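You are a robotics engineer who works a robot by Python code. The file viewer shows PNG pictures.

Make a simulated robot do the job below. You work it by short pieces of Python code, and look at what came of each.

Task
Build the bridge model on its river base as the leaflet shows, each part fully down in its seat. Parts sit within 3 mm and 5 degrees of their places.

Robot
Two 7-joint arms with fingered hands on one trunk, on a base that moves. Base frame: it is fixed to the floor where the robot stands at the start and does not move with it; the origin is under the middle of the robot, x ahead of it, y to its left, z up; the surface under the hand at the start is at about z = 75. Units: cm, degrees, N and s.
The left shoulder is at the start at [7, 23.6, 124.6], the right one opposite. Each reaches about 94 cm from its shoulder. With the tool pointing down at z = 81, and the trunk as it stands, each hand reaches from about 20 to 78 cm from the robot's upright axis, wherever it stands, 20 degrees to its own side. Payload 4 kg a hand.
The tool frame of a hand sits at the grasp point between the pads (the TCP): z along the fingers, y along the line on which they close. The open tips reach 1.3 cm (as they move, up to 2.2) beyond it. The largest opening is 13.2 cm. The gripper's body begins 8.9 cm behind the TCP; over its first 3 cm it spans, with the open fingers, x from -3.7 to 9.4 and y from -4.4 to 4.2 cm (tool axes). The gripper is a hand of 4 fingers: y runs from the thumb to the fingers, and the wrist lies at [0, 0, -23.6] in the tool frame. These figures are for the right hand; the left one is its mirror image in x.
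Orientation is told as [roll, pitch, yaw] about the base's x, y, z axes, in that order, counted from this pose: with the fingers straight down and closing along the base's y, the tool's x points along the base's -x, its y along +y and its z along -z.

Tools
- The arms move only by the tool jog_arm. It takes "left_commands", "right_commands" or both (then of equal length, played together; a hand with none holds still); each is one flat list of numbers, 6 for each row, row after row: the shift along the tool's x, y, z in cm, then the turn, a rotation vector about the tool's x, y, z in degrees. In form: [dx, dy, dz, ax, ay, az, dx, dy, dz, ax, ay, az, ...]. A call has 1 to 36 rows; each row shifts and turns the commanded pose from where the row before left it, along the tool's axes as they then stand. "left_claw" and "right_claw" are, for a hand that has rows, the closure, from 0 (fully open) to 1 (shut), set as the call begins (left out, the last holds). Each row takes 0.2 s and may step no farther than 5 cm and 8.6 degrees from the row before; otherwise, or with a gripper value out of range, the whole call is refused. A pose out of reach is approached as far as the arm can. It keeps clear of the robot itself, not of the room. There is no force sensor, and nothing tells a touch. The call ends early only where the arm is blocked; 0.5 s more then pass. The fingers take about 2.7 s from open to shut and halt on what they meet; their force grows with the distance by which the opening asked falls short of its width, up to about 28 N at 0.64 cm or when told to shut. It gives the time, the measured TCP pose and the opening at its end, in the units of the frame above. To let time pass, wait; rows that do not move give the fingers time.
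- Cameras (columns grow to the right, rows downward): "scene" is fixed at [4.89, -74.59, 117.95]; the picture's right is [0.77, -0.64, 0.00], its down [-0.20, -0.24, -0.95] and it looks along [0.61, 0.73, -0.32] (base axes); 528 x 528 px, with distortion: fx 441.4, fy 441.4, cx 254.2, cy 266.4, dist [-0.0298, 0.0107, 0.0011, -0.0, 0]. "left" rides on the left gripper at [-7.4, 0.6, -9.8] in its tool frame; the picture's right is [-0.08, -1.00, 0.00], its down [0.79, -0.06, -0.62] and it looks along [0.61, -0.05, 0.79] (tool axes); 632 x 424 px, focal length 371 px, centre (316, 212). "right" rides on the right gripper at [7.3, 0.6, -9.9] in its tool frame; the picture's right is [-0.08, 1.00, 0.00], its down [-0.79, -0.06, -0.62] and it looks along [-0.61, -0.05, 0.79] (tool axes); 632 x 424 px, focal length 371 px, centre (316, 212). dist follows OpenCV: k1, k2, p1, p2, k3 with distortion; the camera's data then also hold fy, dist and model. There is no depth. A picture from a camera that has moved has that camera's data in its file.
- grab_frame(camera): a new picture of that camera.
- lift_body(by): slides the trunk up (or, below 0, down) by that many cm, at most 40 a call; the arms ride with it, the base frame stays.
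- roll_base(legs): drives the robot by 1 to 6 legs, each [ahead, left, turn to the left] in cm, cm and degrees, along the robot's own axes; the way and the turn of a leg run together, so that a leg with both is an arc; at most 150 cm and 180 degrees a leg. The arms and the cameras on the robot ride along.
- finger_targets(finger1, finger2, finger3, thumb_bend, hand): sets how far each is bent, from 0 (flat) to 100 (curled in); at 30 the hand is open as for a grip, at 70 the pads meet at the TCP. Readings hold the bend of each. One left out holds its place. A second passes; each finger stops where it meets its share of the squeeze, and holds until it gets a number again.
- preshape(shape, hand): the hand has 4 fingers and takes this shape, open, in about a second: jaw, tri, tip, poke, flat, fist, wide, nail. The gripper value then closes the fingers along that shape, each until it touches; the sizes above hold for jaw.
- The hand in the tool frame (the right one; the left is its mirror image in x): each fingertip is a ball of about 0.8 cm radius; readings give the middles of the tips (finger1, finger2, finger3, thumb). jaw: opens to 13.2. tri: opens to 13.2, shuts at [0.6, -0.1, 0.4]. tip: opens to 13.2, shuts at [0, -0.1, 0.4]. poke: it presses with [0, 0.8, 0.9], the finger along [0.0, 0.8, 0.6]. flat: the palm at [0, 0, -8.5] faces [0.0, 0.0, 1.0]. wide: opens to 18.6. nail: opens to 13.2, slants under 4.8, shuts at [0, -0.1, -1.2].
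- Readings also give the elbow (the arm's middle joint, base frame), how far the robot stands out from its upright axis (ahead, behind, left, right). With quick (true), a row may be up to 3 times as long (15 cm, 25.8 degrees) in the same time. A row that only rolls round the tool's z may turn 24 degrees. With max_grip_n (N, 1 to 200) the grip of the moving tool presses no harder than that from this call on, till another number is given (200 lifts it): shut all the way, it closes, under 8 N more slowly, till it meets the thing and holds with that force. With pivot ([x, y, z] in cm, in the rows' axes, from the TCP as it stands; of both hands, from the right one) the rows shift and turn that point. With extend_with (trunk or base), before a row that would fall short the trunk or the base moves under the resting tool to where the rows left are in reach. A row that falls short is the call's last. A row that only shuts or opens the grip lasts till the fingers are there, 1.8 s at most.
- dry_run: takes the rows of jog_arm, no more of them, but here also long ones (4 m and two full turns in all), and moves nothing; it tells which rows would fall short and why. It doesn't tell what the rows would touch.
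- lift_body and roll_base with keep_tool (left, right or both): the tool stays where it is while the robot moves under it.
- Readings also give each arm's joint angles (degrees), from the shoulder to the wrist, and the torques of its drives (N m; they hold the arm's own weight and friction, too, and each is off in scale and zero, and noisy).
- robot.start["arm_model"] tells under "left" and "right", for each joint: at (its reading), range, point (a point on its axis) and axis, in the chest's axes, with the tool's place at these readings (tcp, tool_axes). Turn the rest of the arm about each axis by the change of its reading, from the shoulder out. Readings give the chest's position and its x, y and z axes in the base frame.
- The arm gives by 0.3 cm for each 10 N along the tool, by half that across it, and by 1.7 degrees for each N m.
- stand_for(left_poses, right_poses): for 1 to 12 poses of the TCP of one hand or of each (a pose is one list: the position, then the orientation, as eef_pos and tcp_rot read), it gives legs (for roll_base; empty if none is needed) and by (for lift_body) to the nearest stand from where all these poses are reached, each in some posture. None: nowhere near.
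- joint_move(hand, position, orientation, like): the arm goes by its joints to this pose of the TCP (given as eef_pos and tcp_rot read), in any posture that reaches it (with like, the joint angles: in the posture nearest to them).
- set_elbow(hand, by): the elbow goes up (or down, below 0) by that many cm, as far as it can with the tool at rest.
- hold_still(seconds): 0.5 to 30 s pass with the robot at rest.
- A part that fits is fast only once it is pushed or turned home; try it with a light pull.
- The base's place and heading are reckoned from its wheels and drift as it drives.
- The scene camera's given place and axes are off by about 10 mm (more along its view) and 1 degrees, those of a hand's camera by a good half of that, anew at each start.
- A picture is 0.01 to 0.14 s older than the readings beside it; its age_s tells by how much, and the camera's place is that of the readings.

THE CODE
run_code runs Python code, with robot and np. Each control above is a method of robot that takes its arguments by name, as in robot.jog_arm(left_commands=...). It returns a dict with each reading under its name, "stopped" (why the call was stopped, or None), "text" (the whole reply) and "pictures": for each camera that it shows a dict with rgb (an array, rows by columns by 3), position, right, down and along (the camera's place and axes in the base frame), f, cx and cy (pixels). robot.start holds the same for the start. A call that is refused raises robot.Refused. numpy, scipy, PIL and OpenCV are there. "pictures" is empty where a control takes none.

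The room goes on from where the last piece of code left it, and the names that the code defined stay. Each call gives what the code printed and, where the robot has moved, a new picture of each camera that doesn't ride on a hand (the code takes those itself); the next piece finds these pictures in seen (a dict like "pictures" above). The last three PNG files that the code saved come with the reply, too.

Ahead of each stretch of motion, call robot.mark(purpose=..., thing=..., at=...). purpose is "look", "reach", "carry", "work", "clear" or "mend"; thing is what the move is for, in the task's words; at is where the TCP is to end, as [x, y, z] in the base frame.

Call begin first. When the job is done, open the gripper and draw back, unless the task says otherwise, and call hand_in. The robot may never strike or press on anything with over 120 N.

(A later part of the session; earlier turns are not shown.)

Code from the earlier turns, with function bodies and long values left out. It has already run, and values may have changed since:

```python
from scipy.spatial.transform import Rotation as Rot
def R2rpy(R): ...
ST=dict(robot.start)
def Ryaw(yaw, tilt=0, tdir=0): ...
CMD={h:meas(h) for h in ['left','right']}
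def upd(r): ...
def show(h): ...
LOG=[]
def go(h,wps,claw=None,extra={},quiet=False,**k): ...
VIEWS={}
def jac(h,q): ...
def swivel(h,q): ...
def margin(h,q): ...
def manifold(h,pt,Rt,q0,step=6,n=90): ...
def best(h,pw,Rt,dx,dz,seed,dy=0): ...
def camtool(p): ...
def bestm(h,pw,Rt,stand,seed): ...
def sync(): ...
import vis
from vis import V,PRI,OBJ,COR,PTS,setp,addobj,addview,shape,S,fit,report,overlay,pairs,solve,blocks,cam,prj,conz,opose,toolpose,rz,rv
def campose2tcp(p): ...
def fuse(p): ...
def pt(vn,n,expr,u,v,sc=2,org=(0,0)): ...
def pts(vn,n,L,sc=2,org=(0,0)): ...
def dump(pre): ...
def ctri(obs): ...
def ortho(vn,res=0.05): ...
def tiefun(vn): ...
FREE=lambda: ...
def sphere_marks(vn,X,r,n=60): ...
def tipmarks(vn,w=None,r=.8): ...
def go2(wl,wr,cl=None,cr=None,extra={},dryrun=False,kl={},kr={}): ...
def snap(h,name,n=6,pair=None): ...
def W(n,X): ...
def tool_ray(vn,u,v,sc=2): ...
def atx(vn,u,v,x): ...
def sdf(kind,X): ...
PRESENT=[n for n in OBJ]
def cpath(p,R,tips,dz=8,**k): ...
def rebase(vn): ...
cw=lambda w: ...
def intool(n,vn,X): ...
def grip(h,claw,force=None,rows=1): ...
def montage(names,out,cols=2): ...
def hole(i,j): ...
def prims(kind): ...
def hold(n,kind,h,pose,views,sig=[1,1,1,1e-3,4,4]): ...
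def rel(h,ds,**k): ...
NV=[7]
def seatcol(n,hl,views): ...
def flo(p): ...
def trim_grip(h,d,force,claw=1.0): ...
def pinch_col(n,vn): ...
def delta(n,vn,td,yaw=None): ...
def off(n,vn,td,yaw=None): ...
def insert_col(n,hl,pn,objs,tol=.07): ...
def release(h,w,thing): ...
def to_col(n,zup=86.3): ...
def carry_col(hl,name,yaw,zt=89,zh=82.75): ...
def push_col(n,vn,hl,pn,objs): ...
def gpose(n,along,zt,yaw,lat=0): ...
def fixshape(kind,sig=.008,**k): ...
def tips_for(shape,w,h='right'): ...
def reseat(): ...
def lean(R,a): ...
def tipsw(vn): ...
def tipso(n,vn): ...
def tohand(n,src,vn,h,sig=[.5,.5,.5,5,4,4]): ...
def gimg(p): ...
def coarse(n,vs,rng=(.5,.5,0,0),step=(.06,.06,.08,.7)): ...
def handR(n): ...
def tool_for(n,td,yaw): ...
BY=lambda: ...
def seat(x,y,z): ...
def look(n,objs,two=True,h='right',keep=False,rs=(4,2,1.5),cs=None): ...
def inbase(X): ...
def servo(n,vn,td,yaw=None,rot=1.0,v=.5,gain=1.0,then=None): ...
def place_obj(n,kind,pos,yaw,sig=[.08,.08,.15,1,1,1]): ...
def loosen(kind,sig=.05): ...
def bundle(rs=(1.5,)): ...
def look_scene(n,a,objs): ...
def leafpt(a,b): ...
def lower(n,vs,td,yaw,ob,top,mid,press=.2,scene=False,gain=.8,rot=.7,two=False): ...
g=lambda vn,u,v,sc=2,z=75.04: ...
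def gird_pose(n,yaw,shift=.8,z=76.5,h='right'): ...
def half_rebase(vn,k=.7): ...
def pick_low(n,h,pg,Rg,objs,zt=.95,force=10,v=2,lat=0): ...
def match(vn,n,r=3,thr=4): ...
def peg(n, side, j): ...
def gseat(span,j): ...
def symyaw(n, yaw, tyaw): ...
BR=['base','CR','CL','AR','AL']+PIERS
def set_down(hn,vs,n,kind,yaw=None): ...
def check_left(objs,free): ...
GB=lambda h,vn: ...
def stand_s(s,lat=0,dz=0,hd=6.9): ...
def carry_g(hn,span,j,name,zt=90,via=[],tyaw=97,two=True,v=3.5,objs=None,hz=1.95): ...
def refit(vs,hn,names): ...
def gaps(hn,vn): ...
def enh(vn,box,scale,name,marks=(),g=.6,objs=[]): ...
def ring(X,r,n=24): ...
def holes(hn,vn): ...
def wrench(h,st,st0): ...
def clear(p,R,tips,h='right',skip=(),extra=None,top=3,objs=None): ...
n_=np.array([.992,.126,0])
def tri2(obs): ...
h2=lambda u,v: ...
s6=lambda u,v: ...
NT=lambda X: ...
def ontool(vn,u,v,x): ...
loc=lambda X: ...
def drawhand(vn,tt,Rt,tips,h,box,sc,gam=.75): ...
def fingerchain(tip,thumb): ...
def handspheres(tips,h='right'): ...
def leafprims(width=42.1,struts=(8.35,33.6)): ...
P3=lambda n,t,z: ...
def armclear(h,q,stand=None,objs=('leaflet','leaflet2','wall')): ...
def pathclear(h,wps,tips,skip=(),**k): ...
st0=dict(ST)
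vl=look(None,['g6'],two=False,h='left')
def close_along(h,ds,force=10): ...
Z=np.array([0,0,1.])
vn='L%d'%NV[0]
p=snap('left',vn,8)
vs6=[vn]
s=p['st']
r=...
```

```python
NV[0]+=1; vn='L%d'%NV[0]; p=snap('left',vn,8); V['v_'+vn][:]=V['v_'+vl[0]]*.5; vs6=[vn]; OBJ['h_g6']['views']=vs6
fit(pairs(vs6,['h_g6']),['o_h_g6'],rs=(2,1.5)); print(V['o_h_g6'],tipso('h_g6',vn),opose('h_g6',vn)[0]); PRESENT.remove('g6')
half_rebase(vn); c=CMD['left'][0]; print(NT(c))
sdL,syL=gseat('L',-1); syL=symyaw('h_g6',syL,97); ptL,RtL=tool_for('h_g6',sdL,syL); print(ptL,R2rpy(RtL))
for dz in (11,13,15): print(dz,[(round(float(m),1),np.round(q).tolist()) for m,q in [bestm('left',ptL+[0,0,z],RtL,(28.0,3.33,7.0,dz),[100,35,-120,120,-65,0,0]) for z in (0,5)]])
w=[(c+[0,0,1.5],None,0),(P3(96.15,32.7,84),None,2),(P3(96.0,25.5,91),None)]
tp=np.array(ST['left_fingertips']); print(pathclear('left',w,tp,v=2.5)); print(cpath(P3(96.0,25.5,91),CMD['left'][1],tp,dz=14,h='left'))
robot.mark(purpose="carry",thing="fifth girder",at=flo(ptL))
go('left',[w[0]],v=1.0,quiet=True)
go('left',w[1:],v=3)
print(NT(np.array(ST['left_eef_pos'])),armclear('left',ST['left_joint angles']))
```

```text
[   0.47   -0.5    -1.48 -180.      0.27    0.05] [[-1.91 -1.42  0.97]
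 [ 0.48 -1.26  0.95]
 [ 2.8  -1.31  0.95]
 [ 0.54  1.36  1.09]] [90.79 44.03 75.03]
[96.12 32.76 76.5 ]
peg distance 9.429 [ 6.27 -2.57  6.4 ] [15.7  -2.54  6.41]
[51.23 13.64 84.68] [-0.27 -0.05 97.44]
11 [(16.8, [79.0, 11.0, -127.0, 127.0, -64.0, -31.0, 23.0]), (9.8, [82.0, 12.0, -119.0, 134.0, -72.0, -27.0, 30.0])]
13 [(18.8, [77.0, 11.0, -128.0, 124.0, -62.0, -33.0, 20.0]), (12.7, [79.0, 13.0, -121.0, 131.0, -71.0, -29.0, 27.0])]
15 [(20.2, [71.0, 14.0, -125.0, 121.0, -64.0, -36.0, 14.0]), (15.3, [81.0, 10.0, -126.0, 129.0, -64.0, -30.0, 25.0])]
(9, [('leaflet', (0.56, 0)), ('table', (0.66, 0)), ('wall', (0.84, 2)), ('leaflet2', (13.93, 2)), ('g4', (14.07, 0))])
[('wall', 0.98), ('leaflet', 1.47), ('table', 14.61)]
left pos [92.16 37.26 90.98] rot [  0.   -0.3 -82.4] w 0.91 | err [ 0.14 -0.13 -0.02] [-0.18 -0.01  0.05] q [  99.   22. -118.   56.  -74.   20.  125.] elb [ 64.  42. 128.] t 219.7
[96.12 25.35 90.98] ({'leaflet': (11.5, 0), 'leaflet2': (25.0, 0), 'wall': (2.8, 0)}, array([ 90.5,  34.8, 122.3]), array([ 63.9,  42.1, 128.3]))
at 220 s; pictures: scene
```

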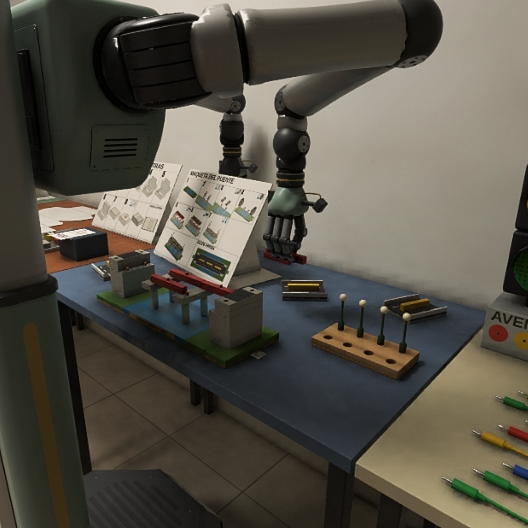

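```python
r=upd(robot.lift_body(by=14,keep_tool='right')); print(r['stopped']); LOG.append(r['text'])
CMD['left']=(CMD['left'][0]+[0,0,14],CMD['left'][1]); show('left'); show('right'); print(ST['chest position'],ST['trunk travel left (down, up)'])
sdR,syR=gseat('R',1); syR=symyaw('h_g3',syR,97); axb=opose('base')[1][:,0]
phR,RhR=tool_for('h_g3',sdR+axb*.3+[0,0,1.95],syR); phL,RhL=tool_for('h_g6',sdL-axb*.3+[0,0,1.95],syL)
wl=[(P3(93.5,24.5,105.6),Ryaw(272),1.5),([74,27,103.5],Ryaw(205),4),([58,19,96],Ryaw(130),3),([phL[0],phL[1],90],RhL,1.5),(phL,None)]
wr=[([58,-9,90.5],None,2),([phR[0],phR[1],89.5],RhR,1.5),(phR,None)]
print(pathclear('left',wl,tp,w=8.2)); print(pathclear('right',wr,np.array(ST['right_fingertips'])))
go2(wl,wr,dryrun=True,kl=dict(w=8.2))
```

```text
None
left pos [ 92.14  37.3  104.85] rot [ -0.1  -0.3 -82.4] w 0.91 | err [ 0.12 -0.09 -0.15] [-0.19  0.09  0.05] q [ 100.   22. -120.   56.  -73.   22.  126.] elb [ 64.  42. 143.] t 222.6
right pos [71.95 -8.97 88.88] rot [-0.2  0.1 96.6] w 0.89 | err [-0.05  0.03 -0.12] [-0.08 -0.21 -0.4 ] q [  88.   35. -124.  112.  -58.  -14.  -16.] elb [ 70. -33. 136.] t 222.6
[28.68, 3.79, 138.31] [-86.4, 7.6]
peg distance 9.381 [-15.67   2.45   6.4 ] [-6.29  2.46  6.41]
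(24, [('leaflet', (1.71, 5)), ('wall', (1.83, 0)), ('GMF', (2.09, 23)), ('CL', (2.1, 23)), ('GMN', (2.78, 23))])
(8, [('AR', (1.91, 7)), ('GRF', (2.21, 7)), ('CR', (2.79, 7)), ('GMN', (3.21, 7)), ('pRN', (4.24, 7))])
24 every row is in reach
left fingertips at the last pose, as now bent (base frame): [[50.2, 15.5, 85.9], [50.5, 13.2, 85.9], [50.8, 10.9, 86.0], [53.2, 13.5, 86.2]]
right fingertips at the last pose, as now bent (base frame): [[48.5, -11.1, 86.1], [48.2, -8.9, 86.1], [47.9, -6.6, 86.0], [50.9, -8.5, 86.2]]
at 223 s; pictures: scene
```

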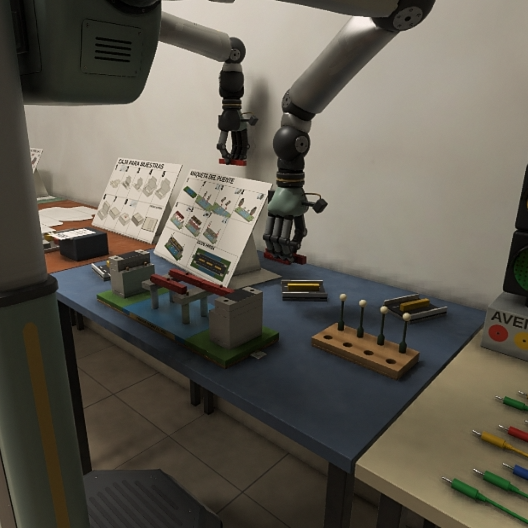

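```python
wl=[(P3(93.5,24.5,105.8),Ryaw(272),1.5),([76,27,105.5],Ryaw(212),4),([58,19,97],Ryaw(130),3),([phL[0],phL[1],90],RhL,1.5),(phL,None)]
print(pathclear('left',wl,tp,w=8.2))
robot.mark(purpose="carry",thing="fourth and fifth girder",at=flo(phR-[0,0,1.95]))
go2(wl,wr,kl=dict(w=8.2))
PRI['o_h_g3']=(V['o_h_g3'].copy(),np.array([.3,.3,.08,3,3,1.5])); PRI['o_h_g6']=(V['o_h_g6'].copy(),np.array([.3,.3,.08,3,3,1.5]))
def look2(hr,hl,objs,cs=None):
    NV[0]+=1; a='R%d'%NV[0]; b='L%d'%NV[0]; snap('right',a,8); snap('left',b,8); vs=[a,b]
    for m in objs: OBJ[m]['views']+=vs
    fit(pairs(vs,objs),['v_'+v for v in vs],rs=(4,2,1.5)); hs=[]
    for n,v in((hr,a),(hl,b)):
        if n:
            OBJ[n]['views']=[v]; hs.append('o_'+n)
            if cs: coarse(n,[v],cs)
    fit(pairs(vs),['v_'+v for v in vs]+hs,rs=(3,2,1.5)); report(pairs(vs))
    for v in vs:
        h=VIEWS[v]['cam']; print(v,'v',V['v_'+v],'tool-cmd',toolpose(v)[0]-CMD[h][0])
    for k in hs: print(k,V[k],vis.COV.get(k))
    return a,b
a,b=look2('h_g3','h_g6',BR,cs=(.2,.2,0,2.1))
off('h_g3',a,sdR,syR); gaps('h_g3',a); off('h_g6',b,sdL,syL); gaps('h_g6',b)
overlay(a,'a.png',(100,0,560,400),2.4); overlay(b,'b.png',(72,0,532,400),2.4)
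```

```text
(25, [('wall', (1.78, 0)), ('GMF', (2.09, 24)), ('CL', (2.1, 24)), ('GMN', (2.78, 24)), ('leaflet', (2.83, 5))])
left pos [51.4  13.24 86.5 ] rot [-0.2  0.  97.5] w 0.87 | err [ 0.13 -0.11 -0.13] [-0.06  0.06  0.06] q [  82.    7. -131.  125.  -58.  -30.   24.] elb [ 66.  34. 131.] t 228.7
right pos [49.59 -8.59 86.57] rot [ 1.4  0.6 97.6] w 0.93 | err [ 0.04  0.19 -0.07] [-0.27 -0.15 -0.28] q [  71.   26. -128.  134.  -66.  -42.   14.] elb [ 69. -28. 127.] t 228.7
R86 base 68/0.30; pLF 24/0.31; CR 34/0.29; CL 102/0.25; AR 129/0.20; AL 2/0.02; GMF 147/0.35; GMN 78/0.36; GRF 92/1.00; h_g3 178/0.53
L86 base 114/0.22; pRF 14/0.42; pRN 9/0.52; CR 90/0.19; CL 17/0.20; AR 10/0.21; AL 56/0.17; GMF 93/0.56; GMN 51/0.32; GRF 17/0.18; h_g6 141/0.38
R86 v [ 0.01  0.05 -0.02  0.01 -0.01  0.09] tool-cmd [ 0.01  0.22 -0.09]
L86 v [0.07 0.03 0.01 0.07 0.01 0.03] tool-cmd [-0.02 -0.09 -0.07]
o_h_g3 [ 0.82  0.04 -1.36 -0.38 -0.46  0.32] [0.02 0.02 0.03 0.07 0.61 0.28]
o_h_g6 [   0.47   -0.51   -1.43 -179.92    0.01    0.34] [0.02 0.02 0.05 0.1  0.92 0.42]
offset [-0.08  0.46  1.99] rot [-1.    0.83  0.04]
ends along the bridge [-15.91  -5.11]
offset [ 0.02 -0.38  1.93] rot [-0.21 -0.12  0.17]
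ends along the bridge [ 5.2 16. ]
at 229 s; pictures: scene, a.png, b.png
```

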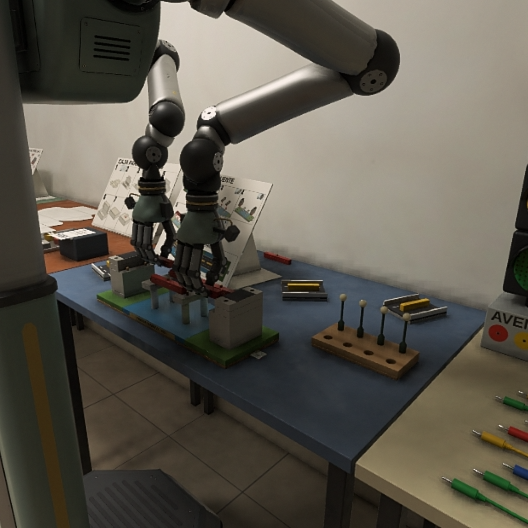

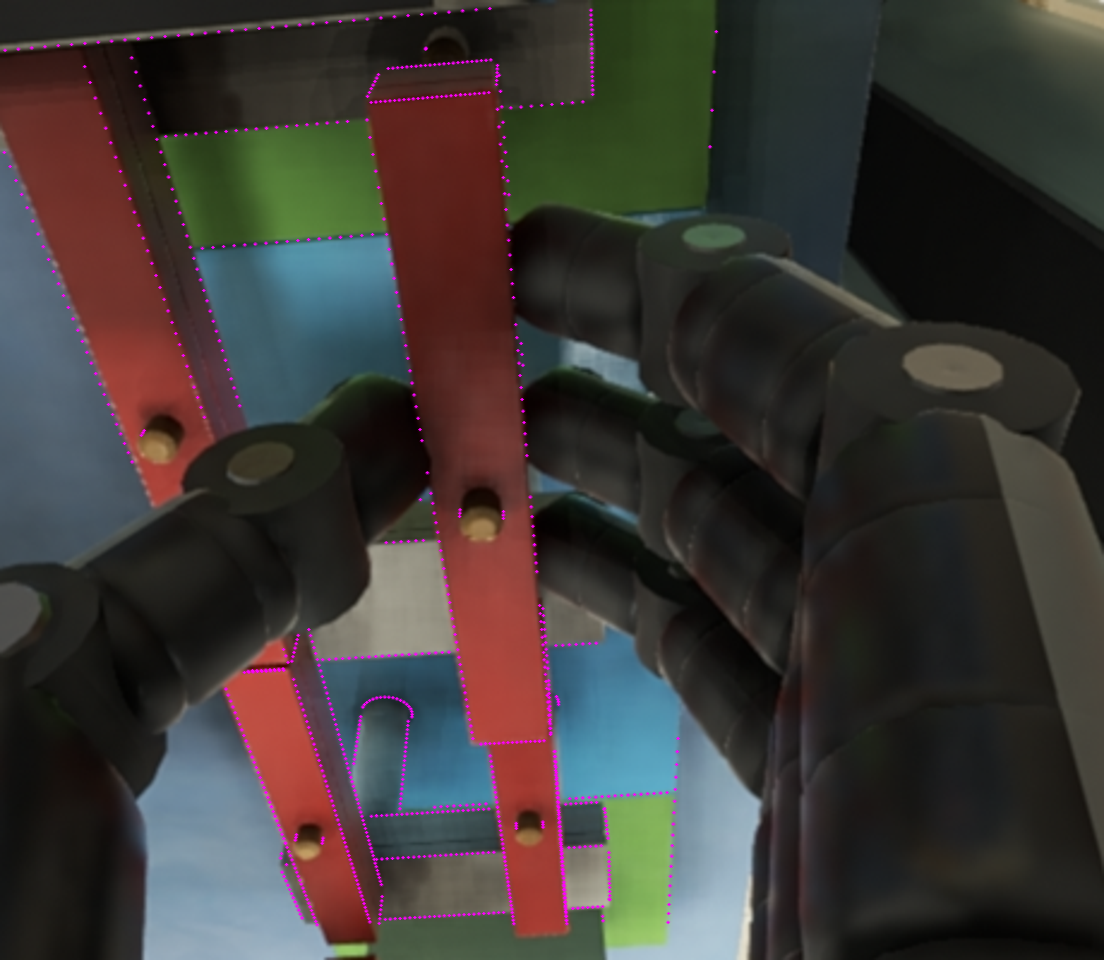

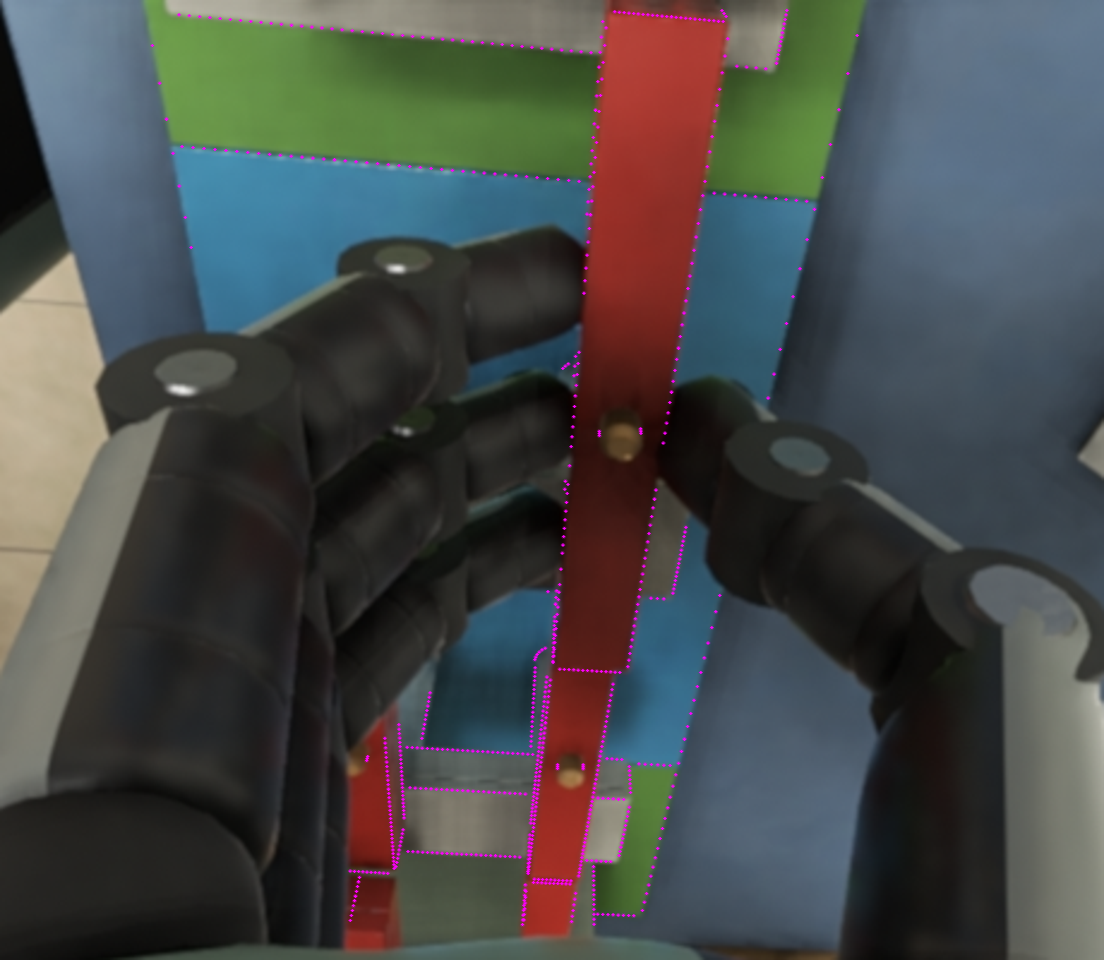

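```python
prs=list(dict.fromkeys(pairs([a,b])+pairs(None,['GRF','GMF','GMN'])))
fit(prs,['v_'+a,'v_'+b,'o_h_g3','o_h_g6','o_GRF','o_GMF','o_GMN'],rs=(3,2,1.5)); report(pairs([a,b]))
for n in ['GRF','GMF','GMN']: print(n,inbase(W(n,[0,0,0])),V['o_'+n][3:],len(OBJ[n]['views']))
print(V['o_h_g3'],V['o_h_g6']); print(tipso('h_g3',a))
off('h_g3',a,sdR,syR); holes('h_g3',a); off('h_g6',b,sdL,syL); holes('h_g6',b)
overlay(a,'a.png',(220,0,380,110),8,cor=True); overlay(a,'b.png',(250,180,380,340),7,cor=True)
```

```text
R86 base 68/0.31; pLF 24/0.32; pLN 2/1.29; CR 35/0.33; CL 102/0.26; AR 129/0.24; AL 2/0.04; GMF 148/0.17; GMN 78/0.24; GRF 102/0.18; h_g3 175/0.53
L86 base 114/0.24; pRF 14/0.48; pRN 9/0.60; CR 88/0.19; CL 17/0.20; AR 10/0.16; AL 56/0.15; GMF 94/0.18; GMN 54/0.31; GRF 18/0.13; h_g6 140/0.37
GRF [-10.97  -2.5    6.46] [97.44 -0.11  0.06] 4
GMF [-0.04 -2.59  6.47] [96.9  -0.28  0.19] 6
GMN [-0.03  2.46  6.47] [97.16 -0.22 -0.76] 6
[ 0.82  0.04 -1.37 -0.23 -0.61  0.26] [   0.47   -0.51   -1.43 -179.92    0.04    0.33]
[[-3.08  1.27  0.85]
 [-0.75  1.22  0.88]
 [ 1.49  1.24  0.83]
 [-0.91 -1.46  1.1 ]]
offset [-0.09  0.46  1.99] rot [-0.92  0.69  0.18]
holes [array([-15.21,   2.46,   8.46]), array([-5.81,  2.51,  8.32])]
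offset [ 0.03 -0.38  1.93] rot [-0.22 -0.07  0.18]
holes [array([15.3 , -2.5 ,  8.31]), array([ 5.9 , -2.57,  8.35])]
at 229 s; pictures: a.png, b.png
```

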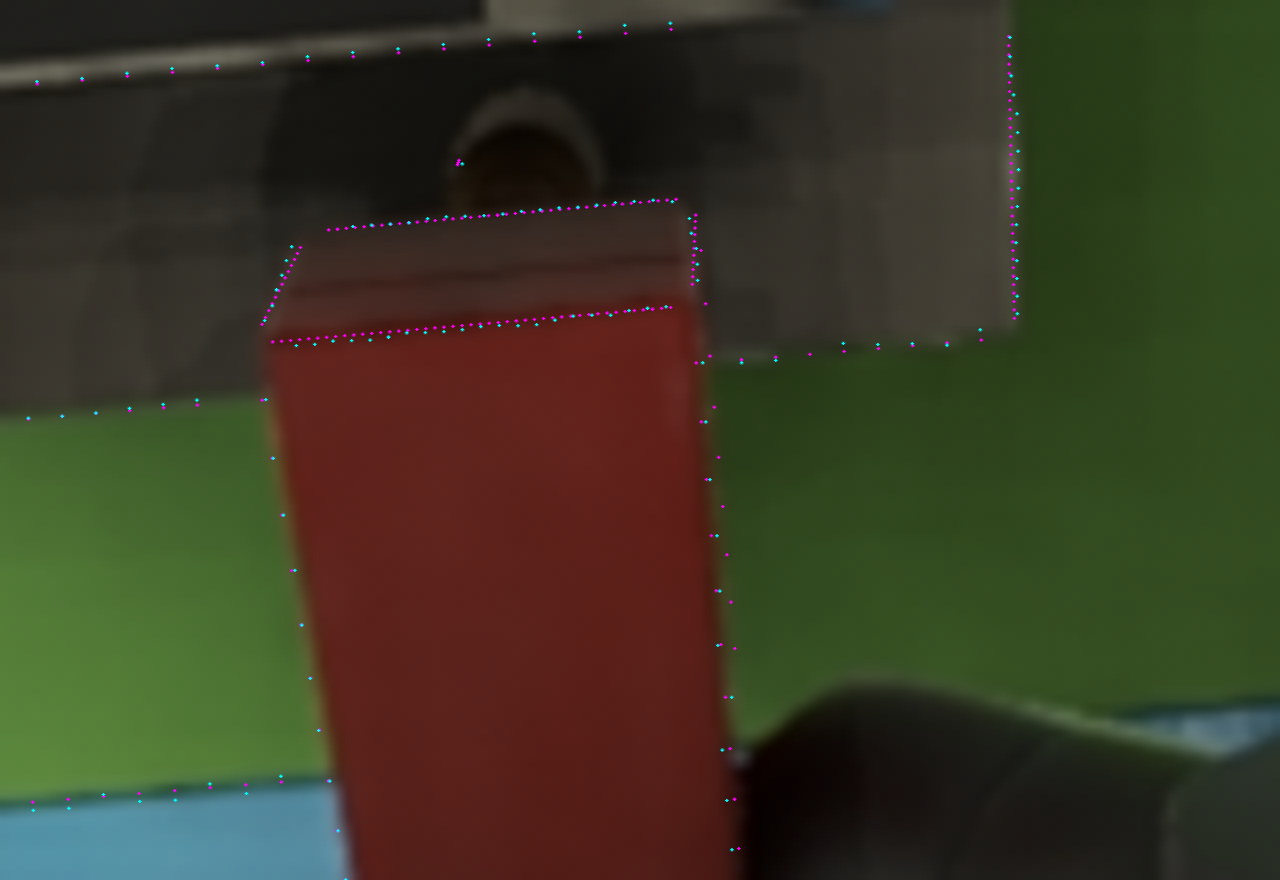

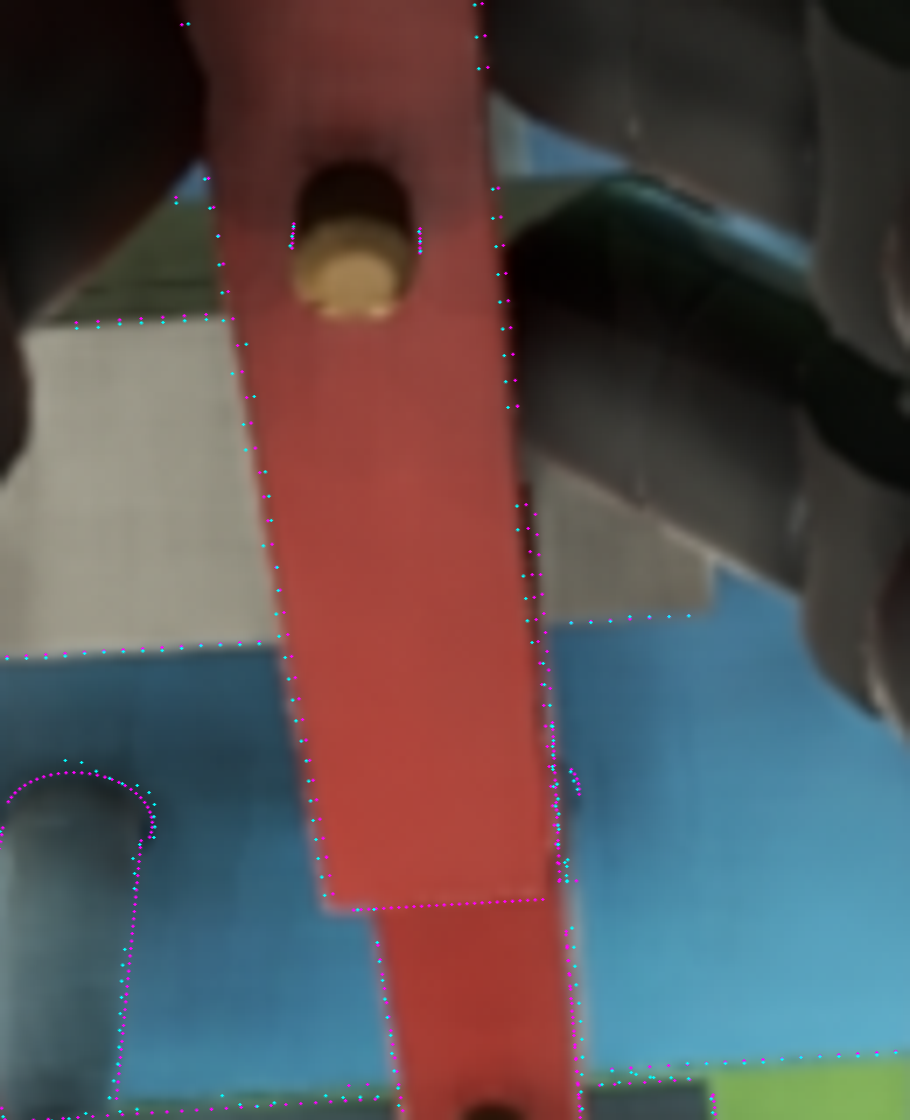

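```python
def servo_wp(n,vn,td,yaw=None,rot=.8,gain=.85,then=None):
    h=OBJ[n]['hand']; t,d,dR=delta(n,vn,td,yaw); r=np.degrees(Rot.from_matrix(dR).as_rotvec())*rot; dR=rv(r); d=d*[gain,gain,1]
    tt,_=toolpose(vn); move=d+dR@(tt-t)-(tt-t); print(h,'servo d',d,'rot',r); w=[(CMD[h][0]+move,dR@CMD[h][1],0)]
    if then is not None: w.append((w[0][0]+then,None,0))
    return w
go2(servo_wp('h_g6',b,sdL+[0,0,1.8],syL,gain=.95),servo_wp('h_g3',a,sdR+[0,0,1.8],syR,gain=.95),kl=dict(v=.4,w=3),kr=dict(v=.4,w=3))
a,b=look2('h_g3','h_g6',BR)
off('h_g3',a,sdR,syR); gaps('h_g3',a); holes('h_g3',a); off('h_g6',b,sdL,syL); gaps('h_g6',b); holes('h_g6',b)
```

```text
left servo d [-0.03  0.36 -0.13] rot [ 0.18  0.06 -0.14]
right servo d [ 0.09 -0.44 -0.19] rot [ 0.74 -0.55 -0.14]
left pos [51.37 13.68 86.46] rot [-0.2  0.  97.5] w 0.87 | err [ 0.13 -0.03 -0.04] [-0.23  0.01  0.2 ] q [  80.   10. -129.  126.  -61.  -31.   22.] elb [ 65.  35. 130.] t 229.8
right pos [49.64 -9.   86.39] rot [ 0.9  0.  97.7] w 0.93 | err [ 0.02  0.24 -0.06] [-0.35 -0.01 -0.04] q [  71.   28. -128.  135.  -65.  -43.   12.] elb [ 69. -29. 126.] t 229.8
R87 base 82/0.21; pLF 27/0.26; pLN 15/1.02; CR 43/0.34; CL 104/0.21; AR 143/0.18; AL 1/0.03; GMF 144/0.18; GMN 75/0.28; GRF 106/0.20; h_g3 154/0.45
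L87 base 116/0.22; pRF 15/0.45; pRN 11/0.51; CR 88/0.25; CL 24/0.16; AR 10/0.15; AL 69/0.22; GMF 96/0.21; GMN 64/0.35; GRF 14/0.19; h_g6 137/0.41
R87 v [ 0.08  0.06 -0.01  0.05 -0.05  0.02] tool-cmd [-0.05  0.24 -0.12]
L87 v [-0.03 -0.02  0.02  0.03  0.08  0.05] tool-cmd [-0.   -0.08 -0.01]
o_h_g3 [ 0.85  0.02 -1.41 -0.27 -0.72 -0.12] [0.03 0.02 0.05 0.09 0.6  0.37]
o_h_g6 [   0.47   -0.51   -1.44 -180.07   -0.12    0.41] [0.02 0.02 0.05 0.1  0.81 0.39]
offset [-0.05  0.07  1.73] rot [0.15 0.18 0.19]
ends along the bridge [-16.3  -5.5]
holes [array([-15.6 ,   2.48,   8.12]), array([-6.2 ,  2.52,  8.15])]
offset [ 0.01 -0.02  1.85] rot [-0.31 -0.17  0.01]
ends along the bridge [ 5.56 16.36]
holes [array([15.66, -2.54,  8.23]), array([ 6.26, -2.58,  8.28])]
at 230 s; pictures: scene
```

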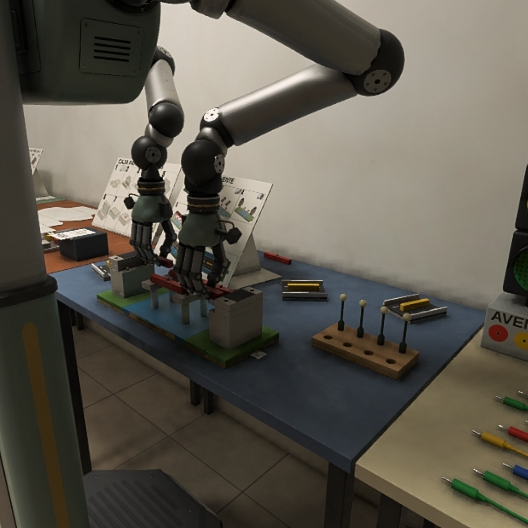

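```python
go2(servo_wp('h_g6',b,sdL+[0,0,1.8],syL,gain=.6,rot=.5,then=np.array([0,0,-.93])),servo_wp('h_g3',a,sdR+[0,0,1.7],syR,gain=.9,rot=.6,then=np.array([0,0,-.85])),kl=dict(v=.35,w=3),kr=dict(v=.35,w=3))
a,b=look2('h_g3','h_g6',BR); st0=dict(ST)
off('h_g3',a,sdR,syR); gaps('h_g3',a); holes('h_g3',a); off('h_g6',b,sdL,syL); gaps('h_g6',b); holes('h_g6',b)
overlay(a,'a.png',(100,0,560,400),2.4); overlay(b,'b.png',(72,0,532,400),2.4)
```

```text
left servo d [-0.    0.01 -0.05] rot [ 0.16  0.08 -0.01]
right servo d [ 0.05 -0.06 -0.03] rot [-0.09 -0.11 -0.12]
left pos [51.44 13.66 85.62] rot [-0.5 -0.6 97.4] w 0.87 | err [ 0.2  -0.05  0.11] [ 0.24 -0.3   0.11] q [  78.    9. -130.  124.  -61.  -32.   21.] elb [ 65.  35. 129.] t 231.1
right pos [49.7  -9.25 85.48] rot [ 0.9  0.  97.7] w 0.94 | err [ 0.04  0.05 -0.09] [-0.26  0.1   0.08] q [  67.   30. -125.  133.  -66.  -45.    8.] elb [ 68. -31. 125.] t 231.1
R88 base 77/0.33; pLF 27/0.25; pLN 16/0.31; CR 54/0.44; CL 68/0.27; AR 155/0.27; GMF 127/0.27; GMN 63/0.21; GRF 108/0.22; h_g3 105/0.49
L88 base 105/0.20; pRF 15/0.36; pRN 17/0.54; CR 88/0.19; CL 35/0.14; AR 3/0.16; AL 82/0.25; GMF 99/0.23; GMN 74/0.37; h_g6 137/0.33
R88 v [ 0.03  0.12 -0.05  0.04  0.    0.02] tool-cmd [-0.02  0.18 -0.12]
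L88 v [-0.01  0.02 -0.02 -0.08  0.03  0.03] tool-cmd [ 0.01 -0.1   0.04]
o_h_g3 [ 0.93  0.05 -1.47 -0.27  1.07 -0.56] [0.07 0.02 0.06 0.15 0.97 0.57]
o_h_g6 [   0.44   -0.51   -1.45 -179.96    0.03    0.43] [0.03 0.04 0.05 0.11 1.41 0.47]
offset [-0.02  0.02  0.79] rot [0.31 2.06 0.19]
ends along the bridge [-16.35  -5.55]
holes [array([-15.65,   2.45,   7.15]), array([-6.25,  2.49,  7.25])]
offset [ 0.03 -0.04  0.91] rot [ 0.08 -0.26  0.05]
ends along the bridge [ 5.54 16.34]
holes [array([15.64, -2.56,  7.32]), array([ 6.24, -2.6 ,  7.31])]
at 231 s; pictures: scene, a.png, b.png
```

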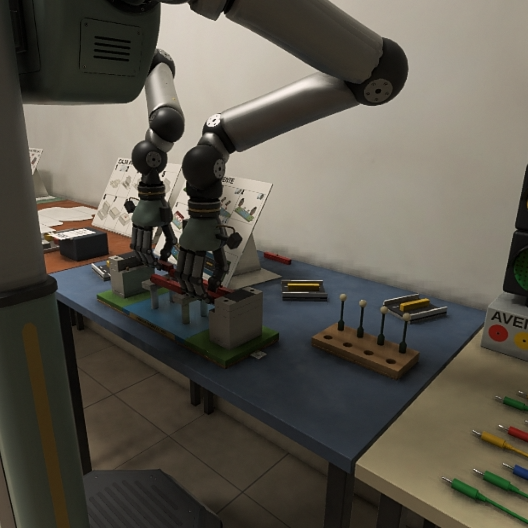

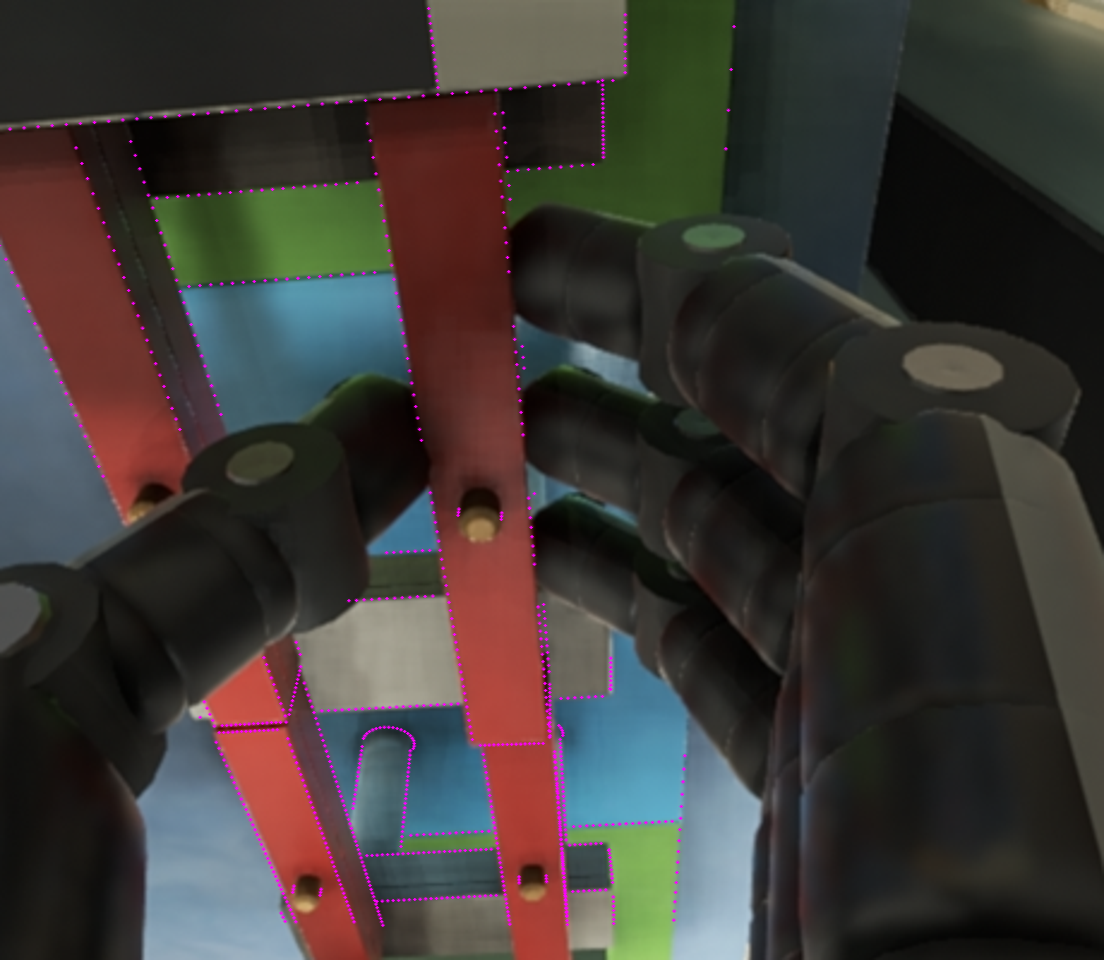

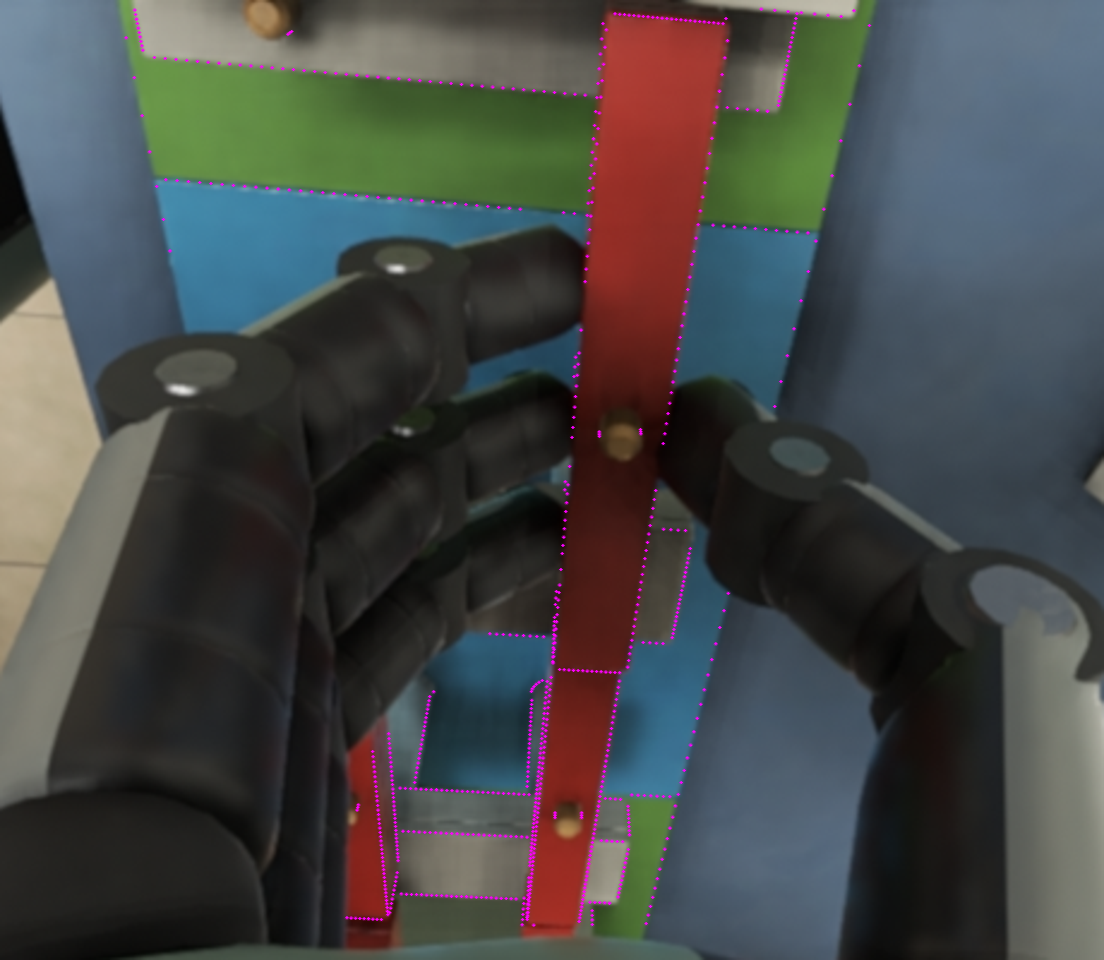

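```python
V['o_h_g3'][:]=[.85,.03,-1.43,-.27,-.6,.0]; PRI['o_h_g3']=(V['o_h_g3'].copy(),np.array([.02,.05,.03,.5,.5,.3]))
PRI['o_h_g6']=(np.array([.46,-.51,-1.44,-180,0,.35]),np.array([.03,.05,.04,.5,.7,.4]))
off('h_g3',a,sdR,syR); holes('h_g3',a)
go2(servo_wp('h_g6',b,sdL+[0,0,.88],syL,gain=.9,rot=0,then=np.array([0,0,-.55])),servo_wp('h_g3',a,sdR+[0,0,.83],syR,gain=.8,rot=0,then=np.array([0,0,-.5])),kl=dict(v=.25,w=3),kr=dict(v=.25,w=3))
a,b=look2('h_g3','h_g6',BR)
off('h_g3',a,sdR,syR); holes('h_g3',a); off('h_g6',b,sdL,syL); holes('h_g6',b); print(wrench('right',ST,st0),wrench('left',ST,st0))
```

```text
offset [ 0.01 -0.05  0.83] rot [-0.02  0.33  0.2 ]
holes [array([-15.73,   2.43,   7.24]), array([-6.33,  2.47,  7.24])]
left servo d [-0.03  0.04 -0.03] rot [-0.  0. -0.]
right servo d [-0.01  0.04 -0.  ] rot [ 0. -0. -0.]
left pos [51.4  13.7  85.05] rot [-0.5 -0.6 97.5] w 0.87 | err [ 0.19 -0.05  0.12] [ 0.24 -0.3   0.21] q [  78.    9. -130.  123.  -60.  -33.   20.] elb [ 65.  35. 129.] t 232.2
right pos [49.75 -9.21 84.94] rot [ 0.8  0.  97.6] w 0.94 | err [ 0.09  0.05 -0.13] [-0.24 -0.   -0.02] q [  67.   30. -125.  132.  -66.  -45.    7.] elb [ 67. -30. 124.] t 232.2
R89 base 78/0.36; pLF 28/0.27; pLN 19/0.24; CR 63/0.24; CL 62/0.21; AR 153/0.30; GMF 115/0.13; GMN 61/0.37; GRF 111/0.46; h_g3 119/0.40
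L89 base 110/0.22; pRF 17/0.43; pRN 17/0.52; CR 92/0.20; CL 39/0.37; AL 102/0.27; GMF 94/0.28; GMN 69/0.19; h_g6 119/0.29
R89 v [-0.02  0.13 -0.05 -0.01 -0.06  0.1 ] tool-cmd [-0.08  0.2  -0.11]
L89 v [ 0.02  0.02 -0.02 -0.05 -0.01 -0.06] tool-cmd [-0.   -0.06  0.02]
o_h_g3 [ 0.85  0.   -1.42 -0.59 -0.51 -0.02] [0.02 0.01 0.03 0.08 0.4  0.28]
o_h_g6 [   0.46   -0.53   -1.44 -179.75   -0.02    0.39] [0.03 0.02 0.04 0.1  0.6  0.39]
offset [-0.03  0.01  0.34] rot [-0.   0.3 -0.1]
holes [array([-15.66,   2.48,   6.75]), array([-6.26,  2.48,  6.75])]
offset [0.01 0.05 0.33] rot [ 0.13 -0.39  0.23]
holes [array([15.73, -2.53,  6.74]), array([ 6.33, -2.6 ,  6.73])]
(array([ 0.23, -0.46,  2.22]), array([-0.03, -0.46,  0.27,  0.39, -0.15, -0.05,  0.03])) (array([0.12, 0.63, 0.37]), array([-0.3 ,  0.1 , -0.23,  0.24, -0.21, -0.07, -0.04]))
at 232 s; pictures: scene
```

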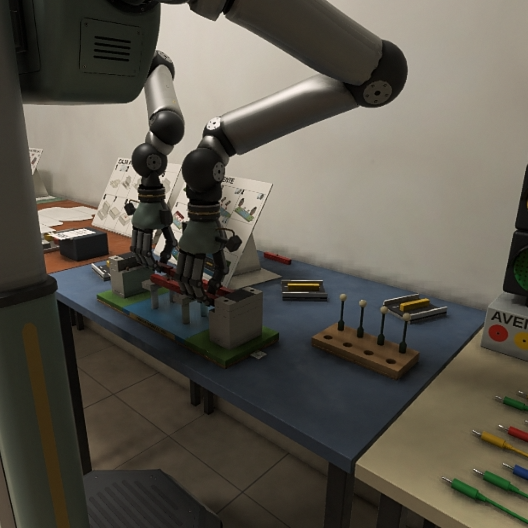

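```python
robot.mark(purpose="work",thing="fourth and fifth girder: press home",at=flo(CMD['right'][0]-[0,0,.35]))
go2([(CMD['left'][0]-[0,0,.44],None)],[(CMD['right'][0]-[0,0,.44],None)],kl=dict(v=.25),kr=dict(v=.25))
a,b=look2('h_g3','h_g6',BR)
off('h_g3',a,sdR,syR); holes('h_g3',a); off('h_g6',b,sdL,syL); holes('h_g6',b); print(wrench('right',ST,st0),wrench('left',ST,st0))
overlay(a,'a.png',(100,0,560,400),2.4,objs=[]); overlay(b,'b.png',(72,0,532,400),2.4,objs=[])
```

```text
left pos [51.37 13.86 84.57] rot [-0.5 -0.6 97.4] w 0.97 | err [0.16 0.11 0.08] [ 0.24 -0.3   0.11] q [  77.    9. -130.  123.  -60.  -33.   20.] elb [ 65.  35. 129.] t 233.2
right pos [49.71 -9.09 84.64] rot [ 0.9  0.  97.7] w 0.97 | err [0.05 0.17 0.01] [-0.26  0.1   0.08] q [  66.   30. -125.  131.  -65.  -45.    6.] elb [ 67. -31. 124.] t 233.2
R90 base 81/0.29; pLF 27/0.29; pLN 20/0.35; CR 72/0.25; CL 43/0.18; AR 153/0.33; GMF 102/0.13; GMN 70/0.39; GRF 116/0.47; h_g3 133/0.42
L90 base 104/0.23; pRF 17/0.55; pRN 18/0.68; CR 68/0.34; CL 46/0.52; AL 112/0.24; GMF 99/0.29; GMN 69/0.22; h_g6 130/0.20
R90 v [-0.03  0.09 -0.03 -0.04 -0.05  0.08] tool-cmd [-0.07  0.2  -0.03]
L90 v [-0.   -0.1   0.08 -0.11  0.04 -0.09] tool-cmd [-0.01 -0.06  0.14]
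o_h_g3 [ 0.86 -0.03 -1.41 -0.38 -0.34 -0.07] [0.02 0.01 0.02 0.09 0.42 0.23]
o_h_g6 [   0.45   -0.53   -1.42 -179.59   -0.13    0.47] [0.03 0.02 0.03 0.1  0.61 0.33]
offset [ 0.01  0.03 -0.01] rot [-0.    0.56  0.16]
holes [array([-15.65,   2.42,   6.39]), array([-6.25,  2.46,  6.4 ])]
offset [0.01 0.04 0.02] rot [ 0.04 -0.48  0.33]
holes [array([15.72, -2.52,  6.43]), array([ 6.32, -2.61,  6.43])]
(array([-0.25, -0.85, -1.71]), array([-0.58, -0.71, -0.41, -0.55, -0.18,  0.11,  0.16])) (array([-0.05,  0.64, -4.54]), array([-1.05,  0.42, -1.02, -0.68, -0.19,  0.04, -0.08]))
at 233 s; pictures: scene, a.png, b.png
```

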